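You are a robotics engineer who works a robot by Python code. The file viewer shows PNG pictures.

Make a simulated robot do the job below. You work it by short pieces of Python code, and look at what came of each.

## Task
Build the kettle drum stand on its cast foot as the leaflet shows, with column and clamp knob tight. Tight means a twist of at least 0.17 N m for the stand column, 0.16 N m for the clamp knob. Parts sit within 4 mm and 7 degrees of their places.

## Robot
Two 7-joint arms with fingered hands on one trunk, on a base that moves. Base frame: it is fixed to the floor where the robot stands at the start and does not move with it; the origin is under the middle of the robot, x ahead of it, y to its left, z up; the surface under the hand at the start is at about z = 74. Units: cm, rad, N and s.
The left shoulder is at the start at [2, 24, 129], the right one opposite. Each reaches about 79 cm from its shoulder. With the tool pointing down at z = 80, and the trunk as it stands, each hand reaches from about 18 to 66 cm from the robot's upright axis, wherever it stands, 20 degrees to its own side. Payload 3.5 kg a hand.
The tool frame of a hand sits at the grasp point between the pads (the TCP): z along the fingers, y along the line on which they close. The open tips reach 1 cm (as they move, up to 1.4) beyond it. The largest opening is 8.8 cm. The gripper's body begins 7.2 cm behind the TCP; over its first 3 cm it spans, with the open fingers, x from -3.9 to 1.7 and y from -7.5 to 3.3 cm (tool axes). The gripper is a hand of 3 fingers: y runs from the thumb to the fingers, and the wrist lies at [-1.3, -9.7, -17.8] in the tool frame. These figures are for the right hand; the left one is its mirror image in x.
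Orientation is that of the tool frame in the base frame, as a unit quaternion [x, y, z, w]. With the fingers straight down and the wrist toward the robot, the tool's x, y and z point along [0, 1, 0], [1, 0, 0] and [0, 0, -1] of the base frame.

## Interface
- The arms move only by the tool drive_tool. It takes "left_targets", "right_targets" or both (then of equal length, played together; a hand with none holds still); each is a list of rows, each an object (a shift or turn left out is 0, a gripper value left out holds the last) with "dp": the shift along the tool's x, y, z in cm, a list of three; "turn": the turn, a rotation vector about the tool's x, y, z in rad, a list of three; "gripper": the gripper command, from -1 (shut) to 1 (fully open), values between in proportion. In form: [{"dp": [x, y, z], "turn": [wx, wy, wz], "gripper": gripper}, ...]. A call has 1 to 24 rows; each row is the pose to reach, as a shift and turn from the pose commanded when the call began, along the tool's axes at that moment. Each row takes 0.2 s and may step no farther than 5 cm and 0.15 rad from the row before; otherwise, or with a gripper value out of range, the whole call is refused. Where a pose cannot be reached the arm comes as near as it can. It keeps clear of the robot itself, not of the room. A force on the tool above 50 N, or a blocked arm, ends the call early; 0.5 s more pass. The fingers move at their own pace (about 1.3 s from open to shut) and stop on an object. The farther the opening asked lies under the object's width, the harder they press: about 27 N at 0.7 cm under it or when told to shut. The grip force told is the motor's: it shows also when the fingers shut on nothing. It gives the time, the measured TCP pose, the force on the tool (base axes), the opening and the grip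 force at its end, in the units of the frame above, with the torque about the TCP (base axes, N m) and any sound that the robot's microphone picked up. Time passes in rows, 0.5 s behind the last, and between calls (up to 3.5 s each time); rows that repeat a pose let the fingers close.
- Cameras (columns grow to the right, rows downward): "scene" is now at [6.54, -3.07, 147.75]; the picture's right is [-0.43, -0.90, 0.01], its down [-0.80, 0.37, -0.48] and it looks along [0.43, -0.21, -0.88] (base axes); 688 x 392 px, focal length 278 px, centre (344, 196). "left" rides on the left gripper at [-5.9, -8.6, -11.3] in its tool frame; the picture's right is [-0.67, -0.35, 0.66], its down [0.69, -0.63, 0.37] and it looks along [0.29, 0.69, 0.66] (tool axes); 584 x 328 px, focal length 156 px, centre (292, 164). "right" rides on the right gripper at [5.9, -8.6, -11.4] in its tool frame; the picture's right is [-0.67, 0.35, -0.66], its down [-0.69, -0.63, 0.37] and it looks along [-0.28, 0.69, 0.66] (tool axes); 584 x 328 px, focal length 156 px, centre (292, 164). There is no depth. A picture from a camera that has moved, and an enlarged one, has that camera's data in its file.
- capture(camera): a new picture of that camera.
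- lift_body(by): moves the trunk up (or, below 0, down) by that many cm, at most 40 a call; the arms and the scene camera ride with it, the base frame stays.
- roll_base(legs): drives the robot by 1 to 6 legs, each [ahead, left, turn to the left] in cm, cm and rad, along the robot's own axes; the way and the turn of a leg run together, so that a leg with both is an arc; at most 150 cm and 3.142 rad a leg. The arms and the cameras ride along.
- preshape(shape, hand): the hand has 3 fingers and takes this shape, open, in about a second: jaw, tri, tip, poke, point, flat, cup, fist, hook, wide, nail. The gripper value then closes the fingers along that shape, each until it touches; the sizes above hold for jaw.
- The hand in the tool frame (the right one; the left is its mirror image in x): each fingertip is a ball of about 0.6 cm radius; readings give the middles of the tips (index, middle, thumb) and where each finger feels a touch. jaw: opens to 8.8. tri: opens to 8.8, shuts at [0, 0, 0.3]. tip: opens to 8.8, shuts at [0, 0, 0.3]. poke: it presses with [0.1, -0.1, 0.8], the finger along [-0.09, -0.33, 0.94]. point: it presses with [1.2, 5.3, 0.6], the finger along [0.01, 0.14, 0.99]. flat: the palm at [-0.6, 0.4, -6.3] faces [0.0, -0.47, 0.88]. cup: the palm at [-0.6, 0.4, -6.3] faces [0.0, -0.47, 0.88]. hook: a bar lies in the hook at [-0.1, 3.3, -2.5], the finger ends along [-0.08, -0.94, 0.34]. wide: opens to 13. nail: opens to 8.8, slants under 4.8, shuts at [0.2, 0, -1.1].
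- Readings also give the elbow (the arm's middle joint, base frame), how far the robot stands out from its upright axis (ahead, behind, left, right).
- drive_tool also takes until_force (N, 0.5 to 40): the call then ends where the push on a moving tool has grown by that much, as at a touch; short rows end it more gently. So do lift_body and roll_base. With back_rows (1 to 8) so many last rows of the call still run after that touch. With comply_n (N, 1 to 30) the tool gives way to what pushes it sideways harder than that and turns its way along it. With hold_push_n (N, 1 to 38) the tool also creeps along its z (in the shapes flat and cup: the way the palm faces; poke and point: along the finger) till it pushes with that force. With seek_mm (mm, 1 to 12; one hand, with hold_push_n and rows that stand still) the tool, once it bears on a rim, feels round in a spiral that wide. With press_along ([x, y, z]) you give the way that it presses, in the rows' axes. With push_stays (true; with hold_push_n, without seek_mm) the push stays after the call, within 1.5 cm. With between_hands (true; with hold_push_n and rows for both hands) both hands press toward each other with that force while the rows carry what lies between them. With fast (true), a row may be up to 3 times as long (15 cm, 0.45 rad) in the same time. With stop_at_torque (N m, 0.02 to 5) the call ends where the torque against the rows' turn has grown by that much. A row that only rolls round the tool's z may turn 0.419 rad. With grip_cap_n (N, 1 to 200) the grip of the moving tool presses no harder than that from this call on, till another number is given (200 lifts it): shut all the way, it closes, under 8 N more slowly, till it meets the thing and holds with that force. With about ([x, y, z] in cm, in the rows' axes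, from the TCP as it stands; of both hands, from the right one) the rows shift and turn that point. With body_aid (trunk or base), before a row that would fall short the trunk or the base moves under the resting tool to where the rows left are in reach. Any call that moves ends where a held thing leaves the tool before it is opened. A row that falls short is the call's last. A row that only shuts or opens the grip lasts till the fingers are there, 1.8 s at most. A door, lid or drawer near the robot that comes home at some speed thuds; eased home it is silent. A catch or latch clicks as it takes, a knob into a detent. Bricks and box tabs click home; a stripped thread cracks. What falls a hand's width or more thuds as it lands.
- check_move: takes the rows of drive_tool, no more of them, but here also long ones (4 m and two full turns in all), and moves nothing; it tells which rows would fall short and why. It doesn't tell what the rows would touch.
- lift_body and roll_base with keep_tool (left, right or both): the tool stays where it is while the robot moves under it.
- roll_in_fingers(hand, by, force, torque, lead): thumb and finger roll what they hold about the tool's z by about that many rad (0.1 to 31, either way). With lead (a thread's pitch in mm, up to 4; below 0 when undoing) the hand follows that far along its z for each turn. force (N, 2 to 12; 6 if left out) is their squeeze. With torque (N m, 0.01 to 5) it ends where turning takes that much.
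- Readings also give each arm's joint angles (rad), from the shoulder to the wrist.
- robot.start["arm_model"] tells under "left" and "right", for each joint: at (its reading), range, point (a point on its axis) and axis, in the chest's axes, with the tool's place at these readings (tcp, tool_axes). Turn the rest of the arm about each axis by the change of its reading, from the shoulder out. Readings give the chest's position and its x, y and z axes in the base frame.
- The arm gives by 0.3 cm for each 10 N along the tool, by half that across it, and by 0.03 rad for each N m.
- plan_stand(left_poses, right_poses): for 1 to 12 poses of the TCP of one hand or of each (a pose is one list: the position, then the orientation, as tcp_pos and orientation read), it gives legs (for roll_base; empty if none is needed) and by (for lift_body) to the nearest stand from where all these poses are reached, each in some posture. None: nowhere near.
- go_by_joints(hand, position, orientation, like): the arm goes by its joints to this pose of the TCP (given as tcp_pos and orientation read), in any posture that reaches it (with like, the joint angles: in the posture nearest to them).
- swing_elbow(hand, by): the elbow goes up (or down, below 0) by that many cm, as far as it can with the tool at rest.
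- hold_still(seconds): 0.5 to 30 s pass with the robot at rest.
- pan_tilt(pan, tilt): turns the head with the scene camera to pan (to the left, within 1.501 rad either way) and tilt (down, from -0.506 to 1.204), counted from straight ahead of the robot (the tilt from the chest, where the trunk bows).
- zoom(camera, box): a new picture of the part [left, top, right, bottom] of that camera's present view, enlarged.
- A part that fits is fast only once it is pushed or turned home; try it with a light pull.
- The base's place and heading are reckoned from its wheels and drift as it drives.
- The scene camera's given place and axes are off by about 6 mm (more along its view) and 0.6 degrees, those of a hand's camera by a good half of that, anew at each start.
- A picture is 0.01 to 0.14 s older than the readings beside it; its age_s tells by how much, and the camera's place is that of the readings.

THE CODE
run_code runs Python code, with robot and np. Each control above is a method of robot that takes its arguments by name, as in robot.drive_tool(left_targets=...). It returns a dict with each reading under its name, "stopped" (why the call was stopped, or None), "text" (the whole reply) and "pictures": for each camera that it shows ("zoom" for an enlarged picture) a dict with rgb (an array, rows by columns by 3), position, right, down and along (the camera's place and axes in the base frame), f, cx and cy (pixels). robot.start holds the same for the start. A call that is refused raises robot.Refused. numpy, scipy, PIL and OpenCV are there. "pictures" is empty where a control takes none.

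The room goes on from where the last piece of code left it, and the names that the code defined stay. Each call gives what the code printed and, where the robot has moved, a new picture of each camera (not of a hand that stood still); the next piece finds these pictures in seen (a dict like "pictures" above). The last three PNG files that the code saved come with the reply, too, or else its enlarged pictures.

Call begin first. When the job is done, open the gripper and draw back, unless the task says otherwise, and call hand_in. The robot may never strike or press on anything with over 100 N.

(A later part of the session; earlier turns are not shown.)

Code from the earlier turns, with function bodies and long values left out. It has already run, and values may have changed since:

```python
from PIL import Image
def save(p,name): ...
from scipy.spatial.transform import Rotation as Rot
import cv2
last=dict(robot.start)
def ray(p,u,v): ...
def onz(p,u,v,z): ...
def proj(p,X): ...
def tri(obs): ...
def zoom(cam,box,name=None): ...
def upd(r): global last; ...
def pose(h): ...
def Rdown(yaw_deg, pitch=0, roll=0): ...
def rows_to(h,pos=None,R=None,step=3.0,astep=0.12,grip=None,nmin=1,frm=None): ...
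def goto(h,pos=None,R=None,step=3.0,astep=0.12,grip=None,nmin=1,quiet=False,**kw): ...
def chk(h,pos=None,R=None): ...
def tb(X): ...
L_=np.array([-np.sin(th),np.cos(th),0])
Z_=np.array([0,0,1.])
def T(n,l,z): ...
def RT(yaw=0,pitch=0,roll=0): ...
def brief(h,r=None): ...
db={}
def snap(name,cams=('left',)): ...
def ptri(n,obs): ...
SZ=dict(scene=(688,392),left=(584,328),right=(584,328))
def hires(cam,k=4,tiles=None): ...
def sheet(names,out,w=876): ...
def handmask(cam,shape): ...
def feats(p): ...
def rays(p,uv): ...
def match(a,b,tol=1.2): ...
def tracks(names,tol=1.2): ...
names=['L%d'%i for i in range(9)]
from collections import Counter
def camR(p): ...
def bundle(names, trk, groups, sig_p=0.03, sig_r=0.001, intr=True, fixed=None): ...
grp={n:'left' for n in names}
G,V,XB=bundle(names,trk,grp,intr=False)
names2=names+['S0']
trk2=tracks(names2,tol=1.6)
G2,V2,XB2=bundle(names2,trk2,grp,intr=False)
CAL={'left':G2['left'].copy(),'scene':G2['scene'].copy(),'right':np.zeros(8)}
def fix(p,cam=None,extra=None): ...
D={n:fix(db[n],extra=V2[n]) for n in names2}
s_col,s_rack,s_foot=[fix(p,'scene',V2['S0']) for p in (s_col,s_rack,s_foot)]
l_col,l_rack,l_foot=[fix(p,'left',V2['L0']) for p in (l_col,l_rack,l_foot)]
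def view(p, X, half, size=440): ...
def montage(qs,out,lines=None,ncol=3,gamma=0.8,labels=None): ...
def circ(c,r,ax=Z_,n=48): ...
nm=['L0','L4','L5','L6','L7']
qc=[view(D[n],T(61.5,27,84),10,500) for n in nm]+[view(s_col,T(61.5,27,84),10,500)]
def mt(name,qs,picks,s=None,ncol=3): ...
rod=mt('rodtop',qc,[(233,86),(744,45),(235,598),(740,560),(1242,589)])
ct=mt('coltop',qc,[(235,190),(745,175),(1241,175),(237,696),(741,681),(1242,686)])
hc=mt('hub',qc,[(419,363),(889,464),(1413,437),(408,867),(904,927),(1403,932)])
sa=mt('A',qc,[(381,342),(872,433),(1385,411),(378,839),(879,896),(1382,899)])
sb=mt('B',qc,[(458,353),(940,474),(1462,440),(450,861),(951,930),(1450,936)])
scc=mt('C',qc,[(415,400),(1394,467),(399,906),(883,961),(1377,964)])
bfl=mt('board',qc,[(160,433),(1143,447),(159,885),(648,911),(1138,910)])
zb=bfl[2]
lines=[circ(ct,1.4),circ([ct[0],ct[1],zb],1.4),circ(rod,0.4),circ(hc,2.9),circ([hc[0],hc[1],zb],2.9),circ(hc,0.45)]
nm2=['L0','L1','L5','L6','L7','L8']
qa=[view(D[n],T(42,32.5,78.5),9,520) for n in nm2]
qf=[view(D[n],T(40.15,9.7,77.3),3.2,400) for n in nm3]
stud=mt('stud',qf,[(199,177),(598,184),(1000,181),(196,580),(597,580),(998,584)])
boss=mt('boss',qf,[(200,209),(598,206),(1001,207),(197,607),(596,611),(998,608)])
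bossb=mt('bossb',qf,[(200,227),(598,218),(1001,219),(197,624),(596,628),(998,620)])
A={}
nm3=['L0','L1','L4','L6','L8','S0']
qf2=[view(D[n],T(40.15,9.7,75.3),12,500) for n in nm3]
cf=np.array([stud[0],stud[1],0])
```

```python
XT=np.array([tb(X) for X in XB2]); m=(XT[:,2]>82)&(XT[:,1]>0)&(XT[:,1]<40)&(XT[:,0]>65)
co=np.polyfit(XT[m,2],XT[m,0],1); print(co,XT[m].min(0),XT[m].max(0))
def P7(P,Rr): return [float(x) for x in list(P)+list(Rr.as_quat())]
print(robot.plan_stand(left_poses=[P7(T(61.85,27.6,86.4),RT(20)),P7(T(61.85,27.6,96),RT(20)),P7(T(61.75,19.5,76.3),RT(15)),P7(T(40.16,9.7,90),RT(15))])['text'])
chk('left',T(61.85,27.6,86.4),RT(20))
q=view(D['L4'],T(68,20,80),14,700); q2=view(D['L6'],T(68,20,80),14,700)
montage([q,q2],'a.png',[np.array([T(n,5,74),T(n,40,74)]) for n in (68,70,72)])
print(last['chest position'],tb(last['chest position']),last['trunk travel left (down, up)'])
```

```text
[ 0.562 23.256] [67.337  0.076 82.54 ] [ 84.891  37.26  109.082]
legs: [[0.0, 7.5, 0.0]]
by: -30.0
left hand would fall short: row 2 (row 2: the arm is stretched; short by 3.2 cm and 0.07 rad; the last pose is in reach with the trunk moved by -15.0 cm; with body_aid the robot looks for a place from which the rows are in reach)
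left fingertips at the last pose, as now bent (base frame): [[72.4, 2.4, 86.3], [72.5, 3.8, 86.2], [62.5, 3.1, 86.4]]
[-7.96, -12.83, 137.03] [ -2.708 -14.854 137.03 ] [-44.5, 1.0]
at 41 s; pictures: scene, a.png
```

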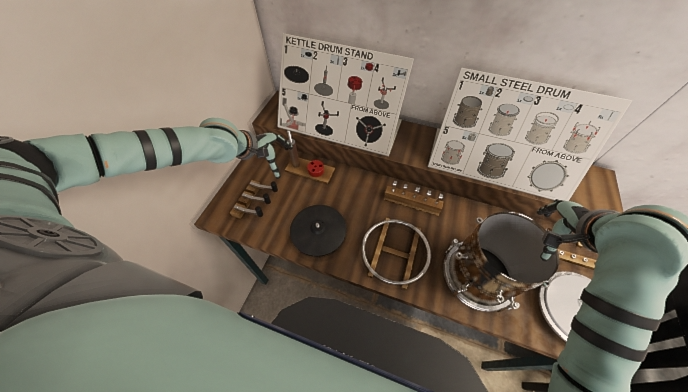

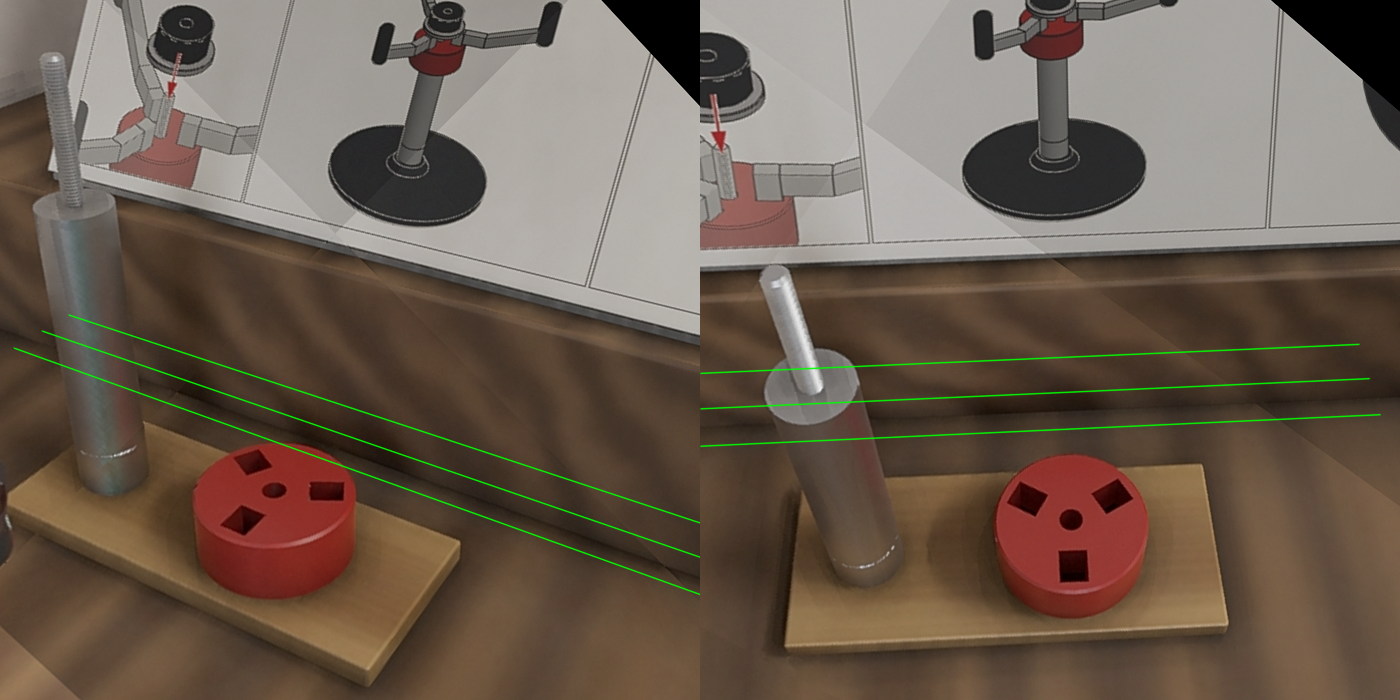

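```python
r=goto('left',T(46,16,104),RT(15),step=2.5,astep=0.1)
r=goto('right',T(42,-20,106),RT(20),step=2.5,astep=0.1)
print(r['right_joint angles'])
```

```text
left t 42.0 T-pos [ 45.745  15.792 104.12 ] yaw 15.0 z [-0.001 -0.002 -1.   ] F [ 0.3 -0.4  0.4] T [ 0.   -0.01 -0.04] open 8.79 gf 0.1 elb [ 16.  34. 127.] stop: None
right t 45.1 T-pos [ 41.792 -20.089 105.97 ] yaw 20.0 z [-0.002  0.001 -1.   ] F [ 0.   1.3 -0.2] T [-0.01 -0.01 -0.01] open 8.74 gf 0.1 elb [ 16. -43. 111.] stop: None
[0.391, 0.222, -0.56, 1.99, 0.78, -1.894, 1.033]
at 45 s; pictures: scene, right, left
```

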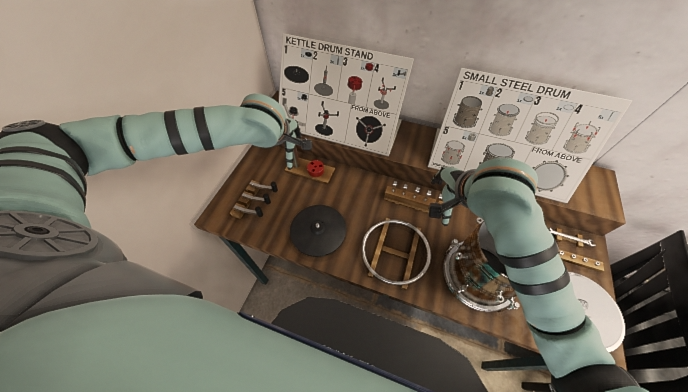

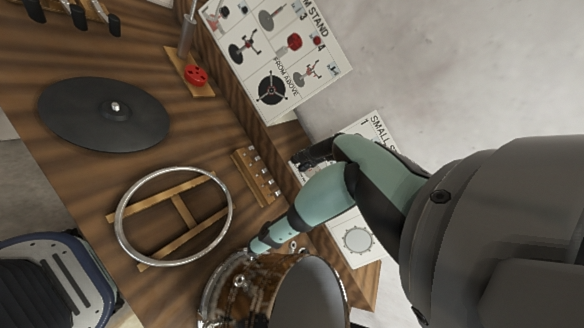

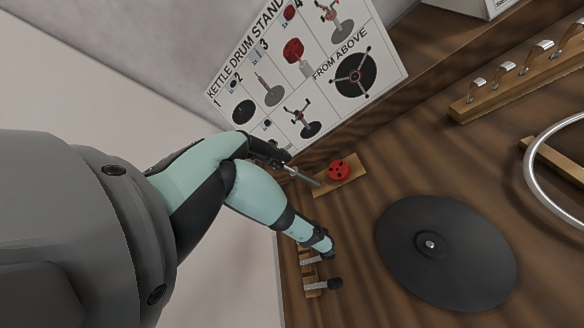

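```python
db['R0']=hires('right',4)
plan=[('R1',T(48,-16,103),RT(-25)),('R2',T(52,-20,101),RT(-50,10,0)),('R3',T(46,-14,102),RT(0,-20,0)),('R4',T(44,-14,104),RT(10,0,-20))]
for nm,P,Rr in plan:
    c=robot.check_move(right_targets=rows_to('right',P,Rr,step=20,astep=0.5)); 
    if 'every row is in reach' not in c['text']: print(nm,c['text']); continue
    r=goto('right',P,Rr,step=2.5,astep=0.1)
    if r['stopped']: break
    upd(robot.hold_still(seconds=0.5))
    db[nm]=hires('right',4)
    print(last['right_joint angles'])
sheet([n for n,_,_ in plan if n in db],'a.png')
```

```text
right t 47.2 T-pos [ 48.165 -15.829 103.06 ] yaw -25.2 z [ 0.003 -0.003 -1.   ] F [ 0.5 -0.1  0.4] T [ 0.03 -0.01  0.  ] open 8.74 gf 0.1 elb [ 21. -34. 114.] stop: None
[0.656, -0.002, -0.696, 1.463, 0.546, -2.133, 1.963]
right t 49.1 T-pos [ 51.968 -20.167 100.95 ] yaw -49.9 z [-0.111  0.136 -0.985] F [-0.1  0.6 -0.3] T [ 0.03 -0.02  0.01] open 8.74 gf 0.1 elb [ 24. -34. 117.] stop: None
[0.789, -0.017, -0.511, 1.138, 0.7, -2.182, 2.257]
right t 52.2 T-pos [ 46.069 -13.945 101.95 ] yaw -0.2 z [ 0.34   0.002 -0.94 ] F [-0.5 -0.7  0.4] T [ 0.01 -0.02  0.03] open 8.74 gf 0.0 elb [ 23. -43. 116.] stop: None
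[0.705, 0.298, -1.164, 1.705, 0.311, -1.721, 1.923]
right t 54.2 T-pos [ 44.07  -14.163 104.08 ] yaw 10.1 z [ 0.062 -0.337 -0.939] F [ 0.2  0.8 -0.8] T [-0.01 -0.03  0.02] open 8.74 gf 0.1 elb [ 25. -38. 117.] stop: None
[0.798, 0.157, -1.028, 1.625, 0.799, -2.164, 1.639]
at 55 s; pictures: scene, right, a.png
```

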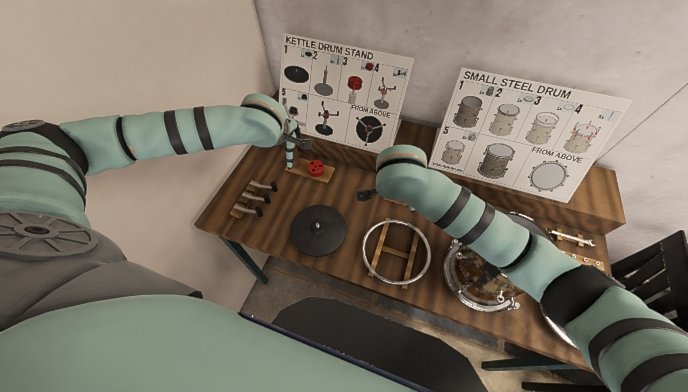

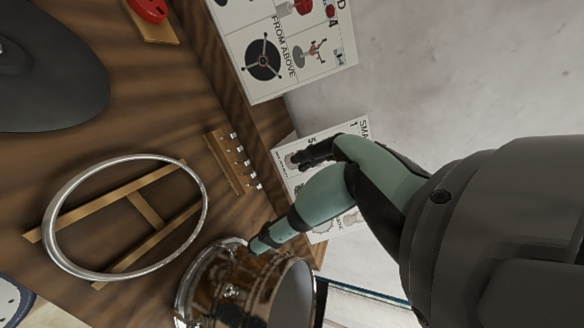

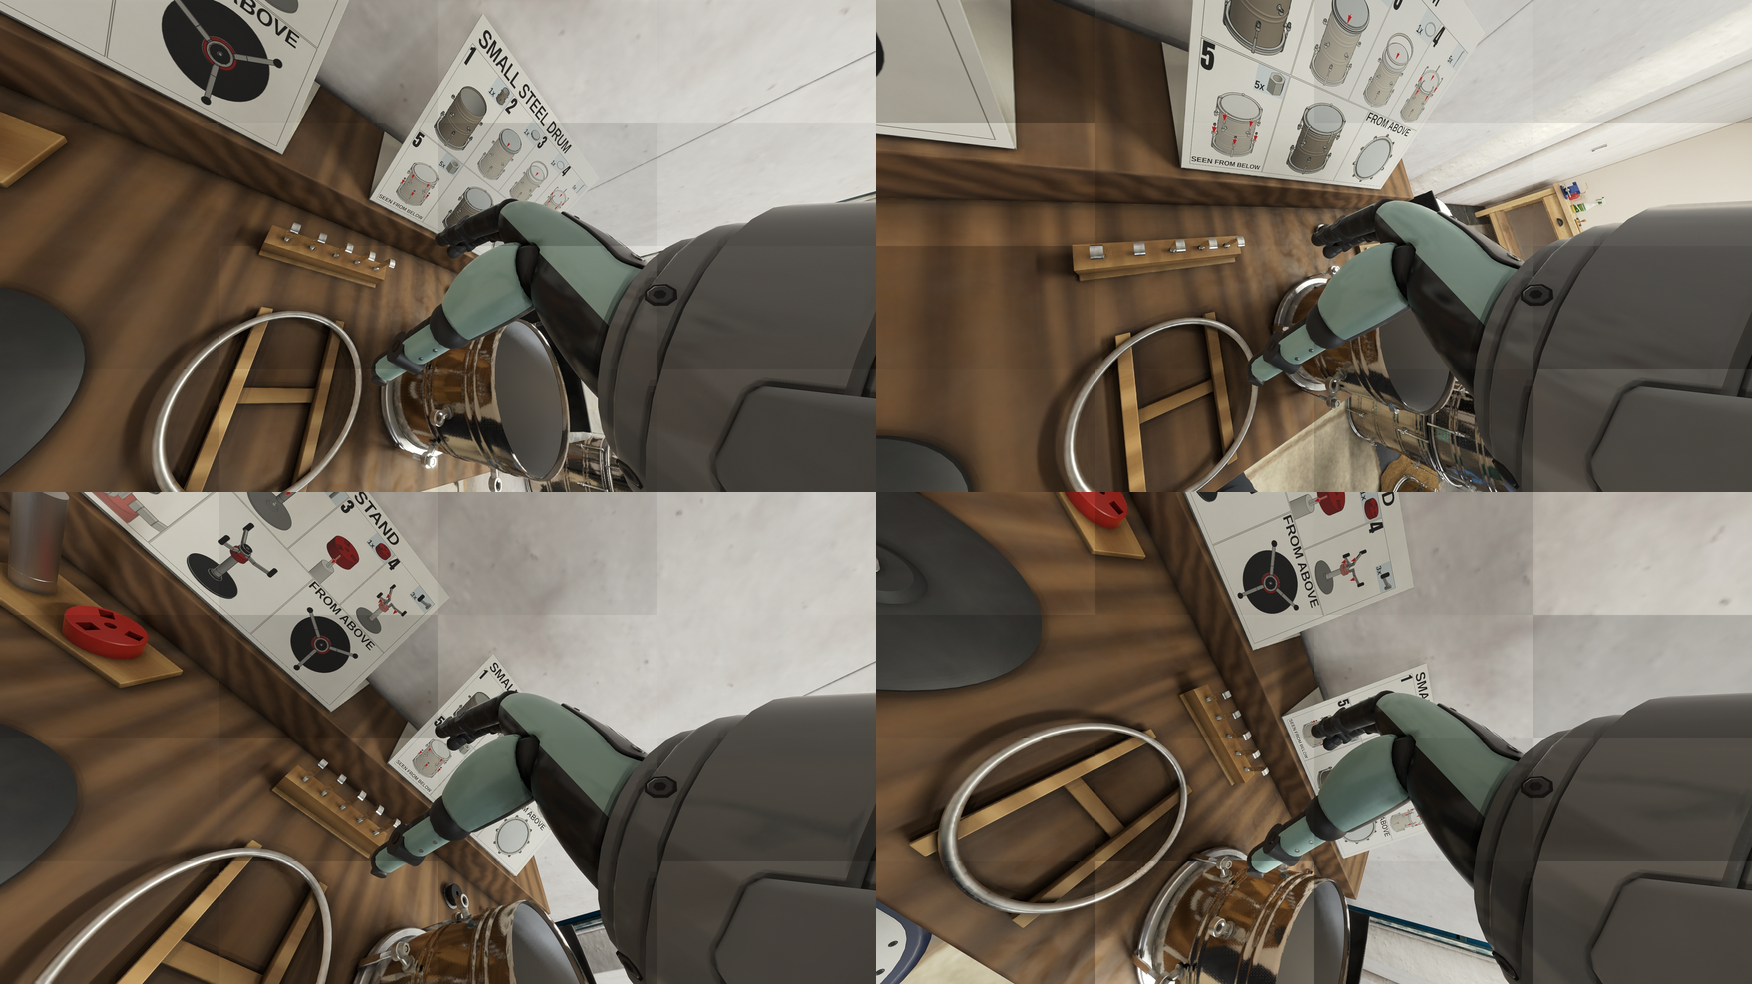

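```python
rn=['R%d'%i for i in range(5)]
names3=names2+rn
for n in rn: grp[n]='right'
trk3=tracks(names3,tol=1.5); print(Counter(n for _,o in trk3 for n,_,_ in o))
G3,V3,XB3=bundle(names3,trk3,grp,intr=False)
CAL={k:v.copy() for k,v in G3.items()}
D={n:fix(db[n],extra=V3[n]) for n in names3}
nm=['R0','R1','R3','R4','S0','L1']
qd=[view(D[n],T(48,-43,85),22,520) for n in nm]
montage(qd,'a.png',[circ(T(44,-42,94),9.6)],labels=nm)
```

```text
Counter({'S0': 450, 'L8': 415, 'L0': 380, 'R3': 333, 'L2': 316, 'R0': 315, 'L5': 295, 'L1': 289, 'R4': 267, 'R1': 205, 'L7': 188, 'L6': 144, 'L3': 138, 'R2': 132, 'L4': 102})
median px 0.1901862029746346 it 14
left t [-0.222  0.119  0.341] +- [0.036 0.03  0.039] r(deg) [-0.317  0.288 -0.036] +- [0.045 0.044 0.046] f,k1 [ 0. -0.]
right t [ 0.312 -0.049  0.028] +- [0.043 0.033 0.043] r(deg) [0.011 0.204 0.154] +- [0.054 0.048 0.05 ] f,k1 [ 0. -0.]
scene t [-0.524  0.252  0.948] +- [0.09 0.1  0.09] r(deg) [ 0.088 -0.184  0.271] +- [0.084 0.078 0.074] f,k1 [0. 0.]
view rms 0.03923005137833138 0.047598547351147304
at 55 s; pictures: a.png
```

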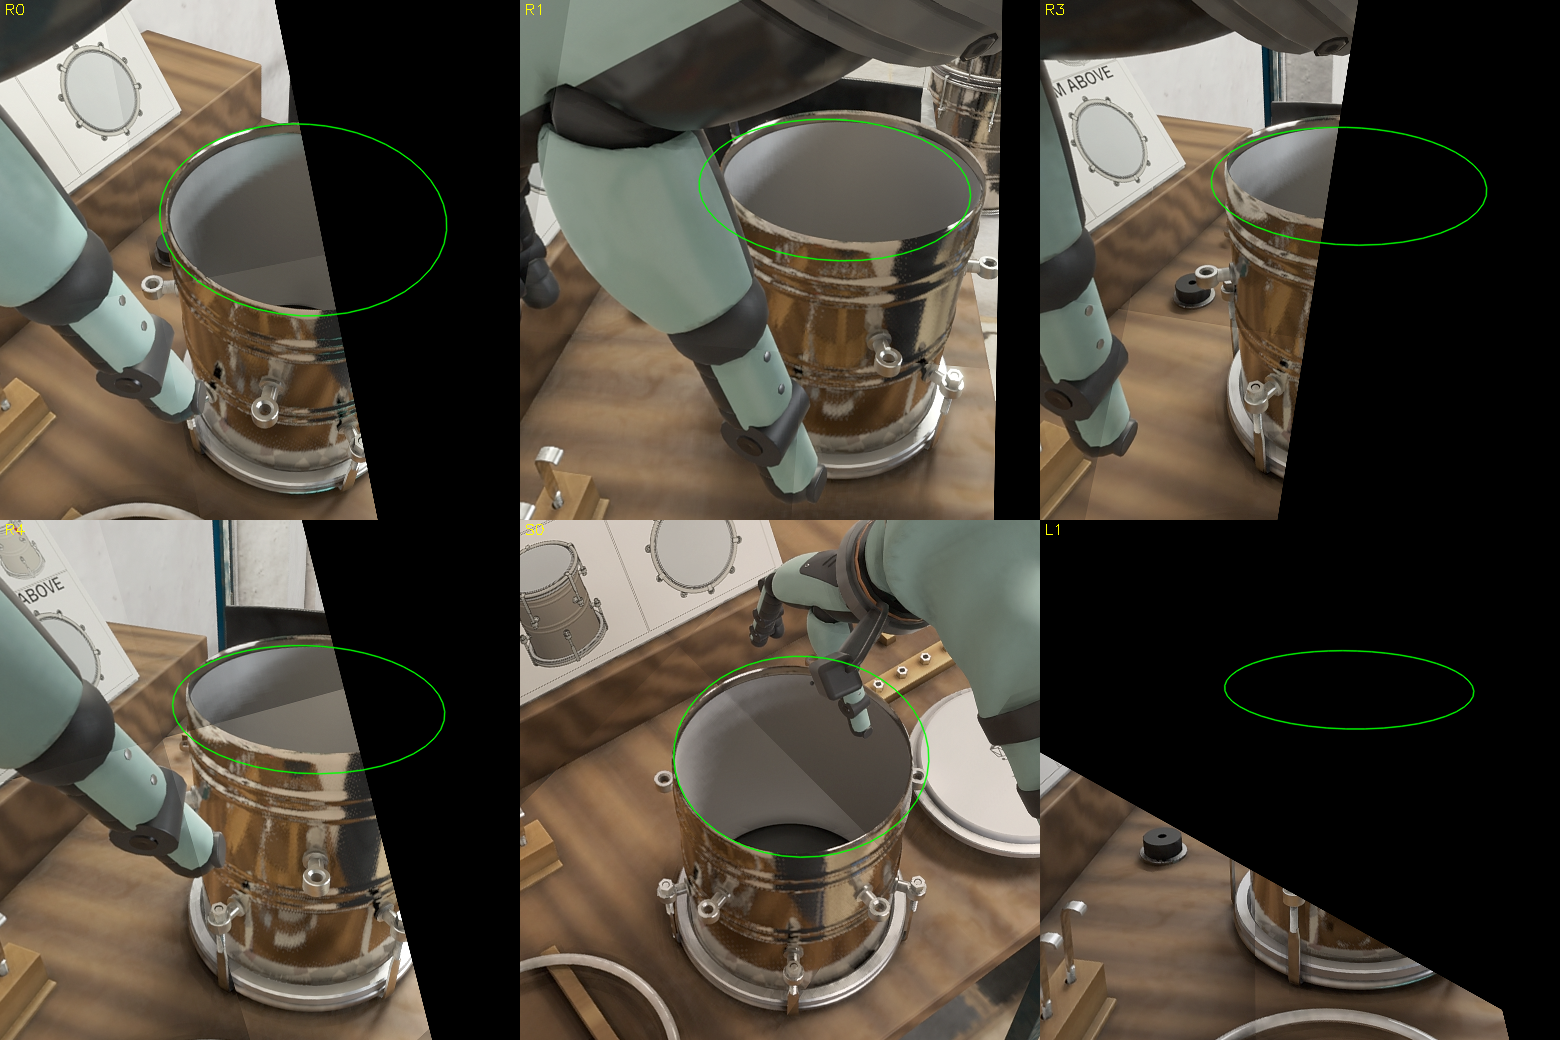

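```python
knob=mt('knob',qd,[(1162,835),(1193,283)])
r=goto('right',T(38,-17,108),RT(15),step=2.5,astep=0.1)
r=goto('left',T(46,14,110),RT(15),step=2.5,astep=0.1)
r=upd(robot.lift_body(by=-8)); brief('left',r); brief('right',r); print(tb(r['chest position']),r['chest axes'])
```

```text
knob [ 62.36 -47.51  75.7 ] [0.11 0.11]
right t 56.0 T-pos [ 37.858 -16.919 108.02 ] yaw 15.3 z [ 0.006 -0.001 -1.   ] F [-0.5 -0.3 -0.5] T [0.02 0.02 0.01] open 8.74 gf 0.0 elb [ 21. -46. 115.] stop: None
left t 56.9 T-pos [ 46.242  14.118 109.83 ] yaw 15.0 z [-0.003 -0.001 -1.   ] F [ 1.  -0.6 -0.2] T [ 0.01  0.02 -0.02] open 8.79 gf 0.0 elb [ 17.  34. 130.] stop: None
left t 58.4 T-pos [ 46.219  14.206 101.92 ] yaw 15.0 z [ 0.001 -0.003 -1.   ] F [0.6 0.3 0.1] T [ 0.01 -0.02 -0.01] open 8.79 gf 0.0 elb [ 17.  34. 120.] stop: None
right t 58.4 T-pos [ 37.972 -16.799 100.09 ] yaw 15.3 z [-0.002  0.001 -1.   ] F [-0.9 -0.2  0.6] T [-0.01  0.01  0.02] open 8.74 gf 0.2 elb [ 13. -37. 101.] stop: None
[ -2.005 -14.782 128.9  ] [[0.9293, -0.3686, -0.0244], [0.3687, 0.9295, -0.0017], [0.0233, -0.0074, 0.9997]]
at 58 s; pictures: scene, right, left
```

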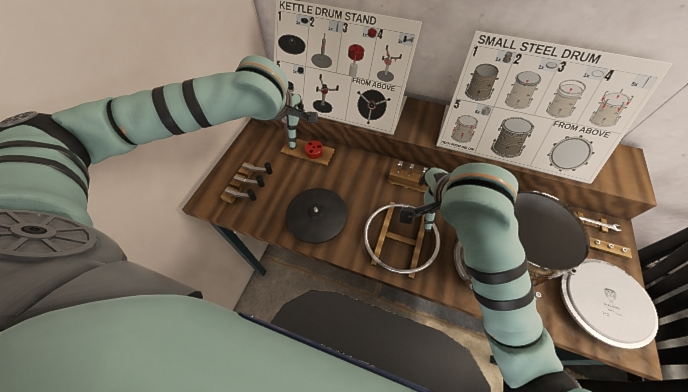

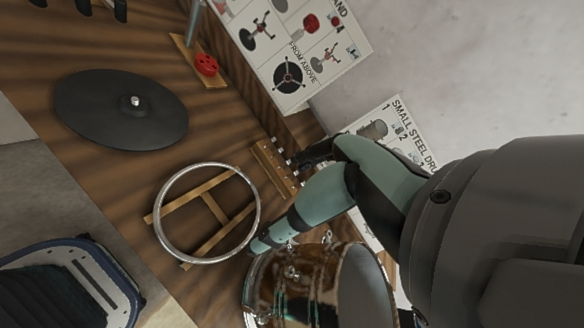

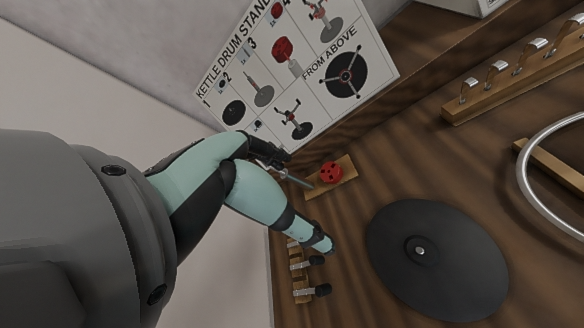

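```python
r=upd(robot.lift_body(by=-8)); brief('left',r); brief('right',r); print(tb(r['chest position']),r['chest axes'])
def grip(h,g,n=1,**kw):
    r=upd(robot.drive_tool(**{h+'_targets':[dict(gripper=float(g))]*n},**kw)); return r
def gv(w): return w/8.8*2-1
for shape in ('tri','tip'):
    r=upd(robot.preshape(shape=shape,hand='left'))
    for w in (5.8,2.8,1.0):
        r=grip('left',gv(w)); print(shape,w,r['left_opening'],r['left_fingertips'])
r=grip('left',gv(4.6)); print(r['left_opening'],r['left_fingertips'])
chk('left',T(61.85,27.6,86.4),RT(20)); chk('left',T(61.75,19.5,76.4),RT(20));
```

```text
left t 60.0 T-pos [46.235 14.191 94.13 ] yaw 15.0 z [ 0.001 -0.003 -1.   ] F [-0.5  0.2 -0.1] T [-0.01  0.04  0.  ] open 8.79 gf 0.1 elb [ 17.  34. 110.] stop: None
right t 60.0 T-pos [ 37.889 -16.972  92.09 ] yaw 15.2 z [ 0.004 -0.    -1.   ] F [-0.3  0.1  0. ] T [-0.   -0.02  0.01] open 8.74 gf 0.1 elb [ 18. -43.  94.] stop: None
[ -0.31  -14.856 120.92 ] [[0.9266, -0.3676, -0.0792], [0.3687, 0.9295, -0.0011], [0.074, -0.0282, 0.9969]]
tri 5.8 5.76 [[-0.7, 3.39, 0.42], [0.69, 3.5, 0.38], [0.02, -3.53, 0.32]]
tri 2.8 2.99 [[-0.72, 1.9, 0.23], [0.7, 2.02, 0.33], [0.03, -1.95, 0.19]]
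tri 1.0 0.91 [[-0.59, 0.72, 0.21], [0.69, 0.69, 0.16], [-0.14, -0.56, 0.1]]
tip 5.8 5.92 [[0.02, 3.32, 0.46], [0.71, -0.31, -3.98], [-0.02, -3.49, 0.26]]
tip 2.8 2.7 [[-0.11, 1.99, 0.34], [0.71, -0.33, -3.84], [0.01, -2.01, 0.3]]
tip 1.0 0.95 [[-0.18, 0.52, 0.23], [0.78, -0.25, -4.17], [-0.1, -0.56, 0.05]]
4.45 [[-0.04, 2.8, 0.44], [0.7, -0.27, -4.06], [0.02, -2.85, 0.39]]
every row is in reach
left fingertips at the last pose, as now bent (base frame): [[70.5, 2.8, 86.1], [67.3, 3.6, 90.5], [64.8, 3.0, 86.2]]
every row is in reach
left fingertips at the last pose, as now bent (base frame): [[67.5, -4.7, 76.1], [64.4, -3.9, 80.5], [61.8, -4.5, 76.1]]
at 72 s; pictures: scene, right, left
```

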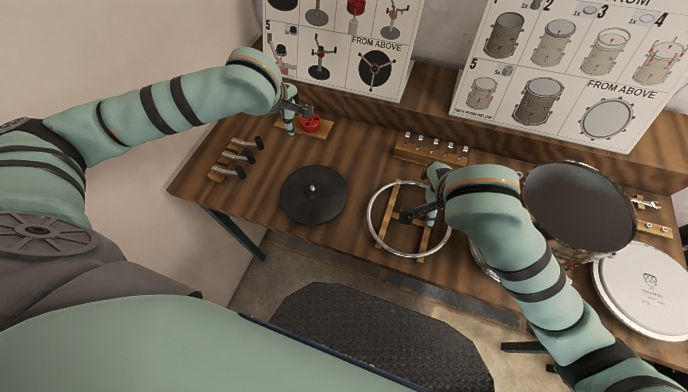

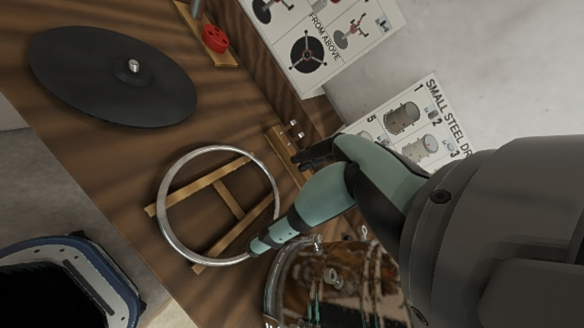

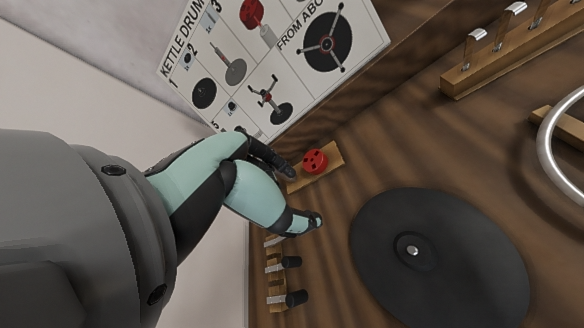

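```python
def requ(qs_names,X,half,size): return [view(D[n],X,half,size) for n in qs_names]
def retri(name,X,qs_old_names,Dold):
    return ptri(name,[(D[n],*proj(Dold[n],X)) for n in qs_old_names])
CALold={'left':G2['left'],'scene':G2['scene']}
_c=CAL; CAL=CALold; Dold={n:fix(db[n],extra=V2[n]) for n in names2}; CAL=_c
ln=['L0','L1','L4','L5','L6','L7','L8']
rod=retri('rod',rod,ln,Dold); ct=retri('ct',ct,ln,Dold); hc=retri('hc',hc,ln,Dold); stud=retri('stud',stud,ln,Dold); boss=retri('boss',boss,ln,Dold)
for k in A:
    for kk in A[k]: A[k][kk]=retri('%d%s'%(k,kk),A[k][kk],ln,Dold)
upd(robot.preshape(shape='tri',hand='left'))
goto('left',T(46,14,98),RT(20),grip=gv(5.0))
colxy=(rod+ct)/2
goto('left',[colxy[0],colxy[1],96.5],RT(20),step=2)
goto('left',[colxy[0],colxy[1],94.0],RT(20),step=1,nmin=3)
def look(cam,X,half,size=500,k=None):
    # zoomed, corrected, upright view about the point X
    p=robot.capture(camera=cam)['pictures'][cam]; p['cam']=cam; pf=fix(p)
    X=np.array(X,float); a=X-pf['position']; a/=np.linalg.norm(a); r=np.cross(a,Z_); r/=np.linalg.norm(r); d=np.cross(a,r)
    uv=proj(pf,[X+half*(i*r+j*d) for i in(-1,1) for j in(-1,1)])
    W,H=SZ[cam]; lo=np.clip(uv.min(0),0,[W,H]); hi=np.clip(uv.max(0),0,[W,H])
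    c=(lo+hi)/2; w=max(hi[0]-lo[0],(hi[1]-lo[1])*W/H,W/6.); w=min(w,W); h=w*H/W
    x0=np.clip(c[0]-w/2,0,W-w); y0=np.clip(c[1]-h/2,0,H-h)
    z=zoom(cam,[x0,y0,x0+w,y0+h]); z['cam']=cam
    return view(fix(z),X,half,size)
def toolpts(h,pts):
    p,Rr=pose(h); return p+Rr.apply(np.array(pts,float))
def tipl(h): return [toolpts(h,[t]) for t in last[h+'_fingertips']]
qs=[look('left',rod,7),look('scene',rod,7),look('right',rod,7)]
montage(qs,'a.png',[toolpts('left',[[0,0,0],[0,0,8]]),circ(ct,1.4)]+tipl('left'))
```

```text
rod [61.89 27.64 92.02] [0.   0.01 0.01 0.   0.   0.   0.  ]
ct [61.84 27.6  86.9 ] [0.   0.   0.   0.   0.   0.01 0.  ]
hc [61.74 19.56 77.45] [0.   0.   0.01 0.   0.   0.01 0.  ]
stud [40.21  9.74 78.31] [0.01 0.01 0.01 0.   0.01 0.01 0.  ]
boss [40.22  9.73 76.8 ] [0.01 0.01 0.01 0.   0.01 0.01 0.  ]
1back [47.4  37.61 77.85] [0.   0.01 0.01 0.01 0.   0.01 0.  ]
1l1 [47.43 36.66 77.49] [0.   0.01 0.01 0.01 0.   0.01 0.  ]
1l2 [47.38 34.17 77.57] [0.   0.01 0.01 0.01 0.   0.01 0.  ]
1pad [47.39 27.86 81.86] [0.   0.01 0.01 0.01 0.   0.01 0.  ]
2back [42.39 37.69 77.81] [0.   0.01 0.02 0.01 0.   0.01 0.  ]
2l1 [42.36 36.6  77.71] [0.   0.01 0.02 0.01 0.   0.01 0.  ]
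2l2 [42.38 34.16 77.6 ] [0.   0.01 0.02 0.01 0.   0.01 0.  ]
2pad [42.36 27.88 81.95] [0.   0.01 0.01 0.01 0.   0.01 0.  ]
3back [37.38 37.69 77.85] [0.   0.02 0.02 0.01 0.   0.01 0.  ]
3l1 [37.38 36.6  77.69] [0.   0.02 0.02 0.01 0.   0.01 0.  ]
3l2 [37.38 34.18 77.59] [0.   0.01 0.02 0.01 0.   0.01 0.  ]
3pad [37.36 27.88 81.91] [0.   0.01 0.01 0.01 0.   0.01 0.  ]
left t 73.9 T-pos [46.094 13.867 97.94 ] yaw 20.0 z [ 0.007  0.006 -1.   ] F [ 0.  -0.3  0.2] T [-0.01 -0.04 -0.01] open 5.35 gf 0.1 elb [ 19.  34. 112.] stop: None
left t 76.6 T-pos [61.828 27.626 96.5  ] yaw 20.0 z [-0.004  0.002 -1.   ] F [-0.8 -0.9 -0.2] T [0.02 0.01 0.02] open 5.14 gf 0.1 elb [ 24.  30. 112.] stop: None
left t 77.7 T-pos [61.861 27.488 93.97 ] yaw 20.0 z [ 0.001 -0.007 -1.   ] F [-0.  -0.8 -0.3] T [ 0.02 -0.   -0.02] open 5.14 gf 0.2 elb [ 24.  30. 111.] stop: None
at 78 s; pictures: scene, left, a.png
```

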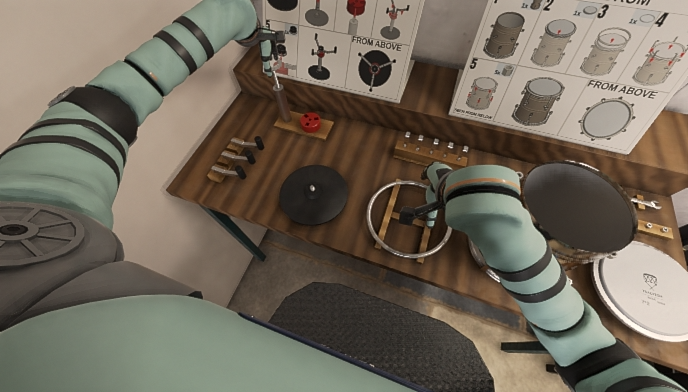

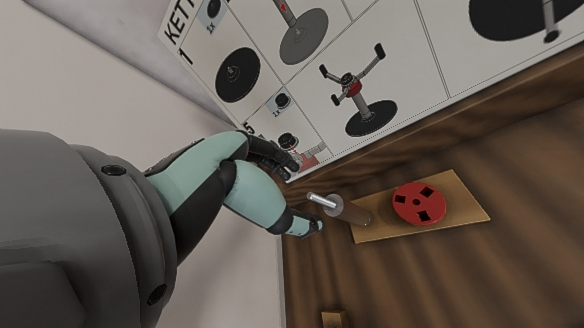

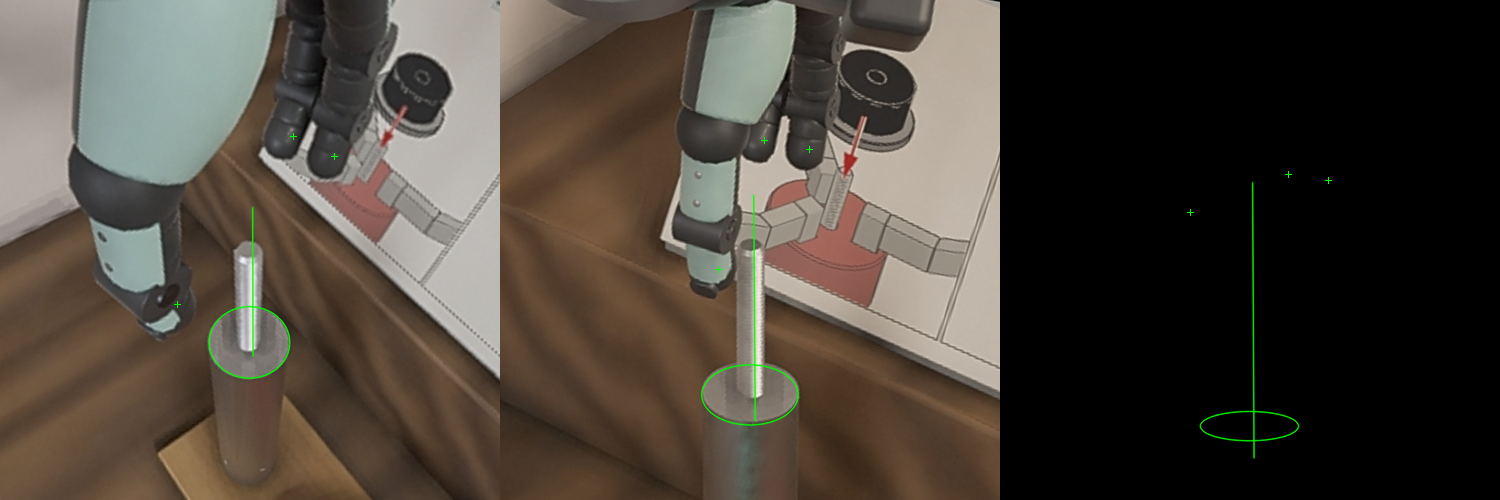

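```python
r=goto('left',[colxy[0],colxy[1],88.0],RT(20),step=1,until_force=3)
if not r['stopped']:
    r=goto('left',[colxy[0],colxy[1],86.3],RT(20),step=0.25,until_force=2.5)
print(r['text'])
qs=[look('left',ct+Z_*2,6),look('scene',ct+Z_*2,6)]
montage(qs,'a.png',[circ(ct,1.4),circ(rod,.4)]+tipl('left'))
```

```text
left t 80.6 T-pos [61.768 27.86  87.83 ] yaw 20.0 z [ 0.001 -0.003 -1.   ] F [-0.4 -0.5  0.5] T [-0.03 -0.03  0.01] open 5.14 gf 0.0 elb [ 24.  29. 108.] stop: None
left t 82.4 T-pos [61.956 27.547 86.39 ] yaw 20.0 z [-0.003  0.003 -1.   ] F [0.1 0.3 0.1] T [-0.02 -0.01 -0.01] open 5.14 gf 0.0 elb [ 24.  29. 108.] stop: None
t: 82.4
left_tcp_pos: [67.74, 2.94, 86.39]
left_orientation: [0.716, 0.698, 0.001, -0.002]
left_contact_force: [0.2, 0.2, 0.1]
left_torque: [-0.02, 0.0, -0.01]
left_opening: 5.14
left_gripper_force: 0.0
left_shape: tri
left_fingertips: [[-0.71, 3.11, 0.35], [0.65, 3.15, 0.3], [-0.01, -3.21, 0.32]]
left_joint angles: [0.77, 0.881, -0.599, 1.127, 0.99, -1.134, 0.998]
left_elbow: [32.65, 17.82, 107.61]
right_tcp_pos: [29.03, -29.76, 91.95]
right_orientation: [0.745, 0.667, -0.001, 0.001]
right_contact_force: [-0.7, 0.0, -0.6]
right_torque: [0.0, 0.03, -0.02]
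right_opening: 8.74
right_gripper_force: 0.1
right_shape: jaw
right_fingertips: [[0.52, 4.94, 0.15], [-0.91, 4.98, 0.31], [0.01, -4.95, 0.09]]
right_joint angles: [0.499, 0.239, -0.75, 2.182, 0.853, -2.215, 1.497]
right_elbow: [1.51, -46.85, 94.46]
left joints allow a turn about the tool's z of: [1.047, -1.222]
trunk travel left (down, up): [-28.5, 17.0]
robot x, y, heading: [-5.4, -13.8, -0.371]
stands out: [67.1, 26.4, 50.9, 35.0]
chest position: [-5.69, -13.72, 120.92]
chest axes: [[0.9266, -0.3676, -0.0796], [0.3687, 0.9295, -0.0012], [0.0745, -0.0283, 0.9968]]
head pan, tilt: [0.351, 0.998]
stops so far: 1
at 82 s; pictures: scene, left, a.png
```

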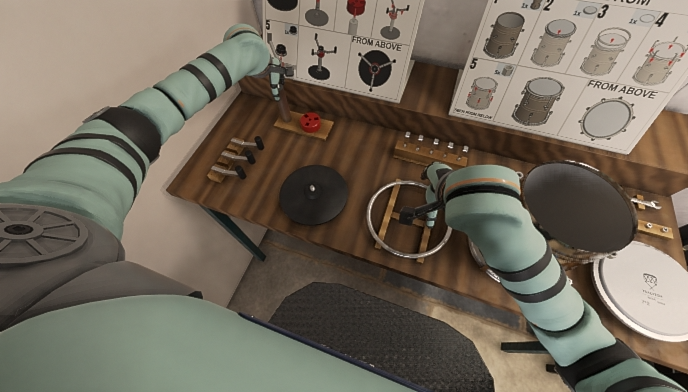

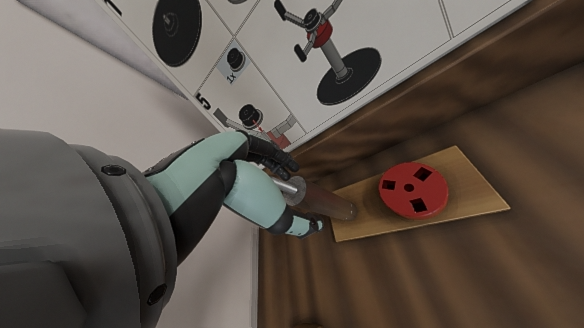

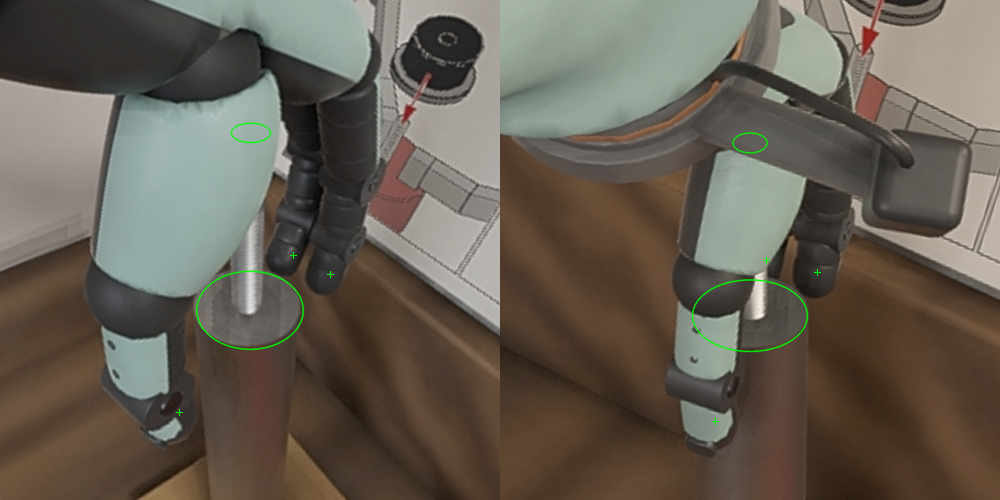

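```python
r=grip('left',gv(3.4)); 
r=grip('left',-1,grip_cap_n=6); brief('left',r); print(r['left_fingertips'])
r=grip('left',-1,grip_cap_n=200); brief('left',r); print(r['left_fingertips']); print(r['text'])
Pg,Rg=pose('left')
qs=[look('left',ct-Z_*4,9),look('scene',ct-Z_*4,9)]
zb=74.9
montage(qs,'a.png',[circ(ct,1.4),circ([ct[0],ct[1],zb],1.4)]+tipl('left'))
```

```text
left t 84.9 T-pos [61.946 27.543 86.39 ] yaw 20.0 z [-0.003  0.003 -1.   ] F [ 0.8 -0.1  0.2] T [ 0.01 -0.01 -0.01] open 2.19 gf 4.9 elb [ 24.  29. 108.] stop: None
   >> left_touch: [[-0.47, 1.29, 0.27], [0.45, 1.29, 0.34], [-0.08, -1.3, 0.39]]
[[-0.83, 1.62, 0.32], [0.72, 1.7, 0.35], [-0.01, -1.71, 0.28]]
left t 86.3 T-pos [61.975 27.608 86.38 ] yaw 20.0 z [-0.003  0.003 -1.   ] F [0.7 0.3 0.3] T [-0.02 -0.01 -0.03] open 1.9 gf 18.8 elb [ 24.  29. 108.] stop: None
   >> left_touch: [[-0.63, 1.33, 0.33], [0.68, 1.28, 0.32], [-0.02, -1.34, 0.21]]
[[-0.87, 1.5, 0.26], [0.85, 1.64, 0.32], [-0.02, -1.63, 0.13]]
t: 86.3
left_tcp_pos: [67.78, 2.99, 86.38]
left_orientation: [0.716, 0.698, 0.001, -0.002]
left_contact_force: [0.7, 0.0, 0.3]
left_mean force: [-0.02, -0.05, 0.21]
left_torque: [-0.02, 0.0, -0.03]
left_opening: 1.9
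left_gripper_force: 18.8
left_shape: tri
left_fingertips: [[-0.87, 1.5, 0.26], [0.85, 1.64, 0.32], [-0.02, -1.63, 0.13]]
left_touch: [[-0.63, 1.33, 0.33], [0.68, 1.28, 0.32], [-0.02, -1.34, 0.21]]
left_joint angles: [0.77, 0.881, -0.597, 1.124, 0.991, -1.133, 0.997]
left_elbow: [32.83, 17.86, 107.97]
right_tcp_pos: [29.04, -29.76, 91.94]
right_orientation: [0.745, 0.667, -0.001, 0.001]
right_contact_force: [0.0, 1.0, -0.3]
right_mean force: [-0.07, 0.08, 0.18]
right_torque: [-0.01, 0.03, -0.01]
right_opening: 8.74
right_gripper_force: 0.0
right_shape: jaw
right_fingertips: [[0.52, 4.94, 0.15], [-0.91, 4.98, 0.31], [0.01, -4.95, 0.09]]
right_joint angles: [0.497, 0.239, -0.75, 2.182, 0.853, -2.217, 1.497]
right_elbow: [1.51, -46.85, 94.46]
left joints allow a turn about the tool's z of: [1.047, -1.222]
trunk travel left (down, up): [-28.5, 17.0]
robot x, y, heading: [-5.4, -13.8, -0.371]
stands out: [66.3, 26.4, 51.0, 35.0]
chest position: [-5.79, -13.64, 120.98]
chest axes: [[0.9265, -0.3676, -0.0798], [0.3687, 0.9295, -0.0013], [0.0747, -0.0282, 0.9968]]
head pan, tilt: [0.351, 0.998]
stops so far: 1
at 86 s; pictures: scene, left, a.png
```

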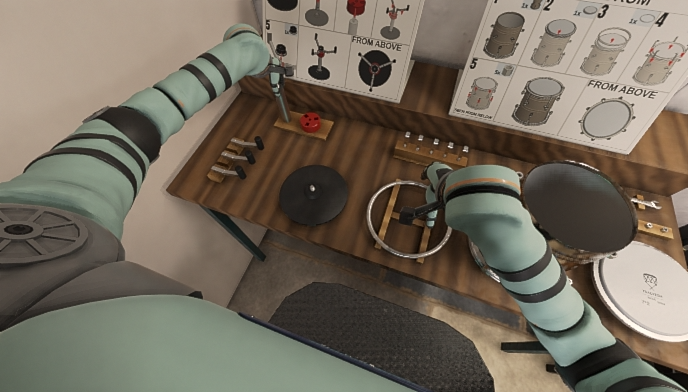

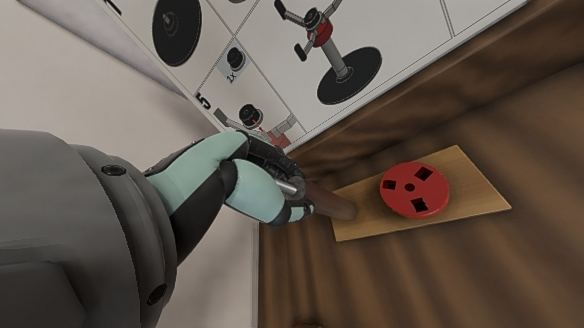

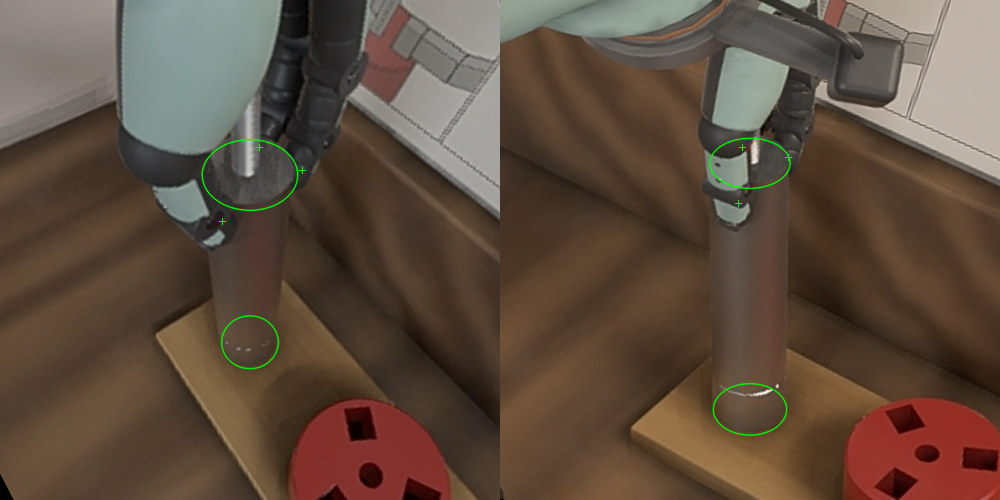

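```python
r=goto('left',Pg+Z_*1.0,Rg,step=0.25)
r=upd(robot.hold_still(seconds=1)); brief('left',r); print(r.get('left_mean force'),r['left_fingertips'])
r=goto('left',Pg+Z_*4.0,Rg,step=0.6)
r=upd(robot.hold_still(seconds=1)); brief('left',r); print(r.get('left_mean force'),r['left_fingertips'])
ct_t=Rg.inv().apply(ct-Pg); cb_t=Rg.inv().apply(np.array([ct[0],ct[1],74.9])-Pg); print(ct_t,cb_t)
def colline():
    a,b=toolpts('left',[ct_t,cb_t]); return a,b,[circ(a,1.4,a-b),circ(b,1.4,a-b)]
a,b,ll=colline()
qs=[look('left',(a+b)/2,9),look('scene',(a+b)/2,9),look('right',(a+b)/2,9)]
montage(qs,'a.png',ll)
```

```text
left t 87.5 T-pos [61.987 27.549 87.31 ] yaw 20.0 z [-0.003  0.003 -1.   ] F [-0.5  0.5 -2.3] T [-0.04 -0.01 -0.04] open 1.79 gf 27.2 elb [ 24.  29. 108.] stop: None
   >> left_touch: [[-0.51, 1.27, 0.42], [0.52, 1.35, 0.4], [-0.01, -1.3, 0.22]]
left t 88.5 T-pos [61.997 27.552 87.31 ] yaw 20.0 z [-0.001  0.007 -1.   ] F [-0.6  0.6 -1.4] T [ 0.09 -0.01 -0.05] open 1.69 gf 26.9 elb [ 24.  29. 108.] stop: None
   >> left_touch: [[-0.58, 1.39, 0.4], [0.39, 1.32, 0.51], [0.01, -1.32, 0.19]]
[0.02, 0.19, -1.91] [[-0.68, 1.4, 0.4], [0.62, 1.62, 0.26], [-0.02, -1.63, 0.13]]
left t 90.1 T-pos [62.003 27.619 90.56 ] yaw 20.0 z [-0.001  0.003 -1.   ] F [-0.4  0.4 -2.9] T [-0.   -0.02  0.01] open 1.69 gf 27.1 elb [ 24.  30. 109.] stop: None
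   >> left_touch: [[-0.63, 1.38, 0.37], [0.44, 1.42, 0.58], [0.03, -1.31, 0.18]]
left t 91.1 T-pos [62.003 27.619 90.52 ] yaw 20.0 z [-0.003  0.003 -1.   ] F [ 0.   1.  -1.1] T [-0.01  0.01 -0.01] open 1.69 gf 27.0 elb [ 24.  30. 109.] stop: None
   >> left_touch: [[-0.54, 1.37, 0.43], [0.43, 1.37, 0.49], [-0.03, -1.32, 0.23]]
[0.16, -0.26, -1.52] [[-0.68, 1.4, 0.4], [0.62, 1.62, 0.26], [-0.02, -1.63, 0.13]]
[ 0.043 -0.13  -0.523] [-0.007 -0.113 11.48 ]
at 91 s; pictures: scene, left, a.png
```

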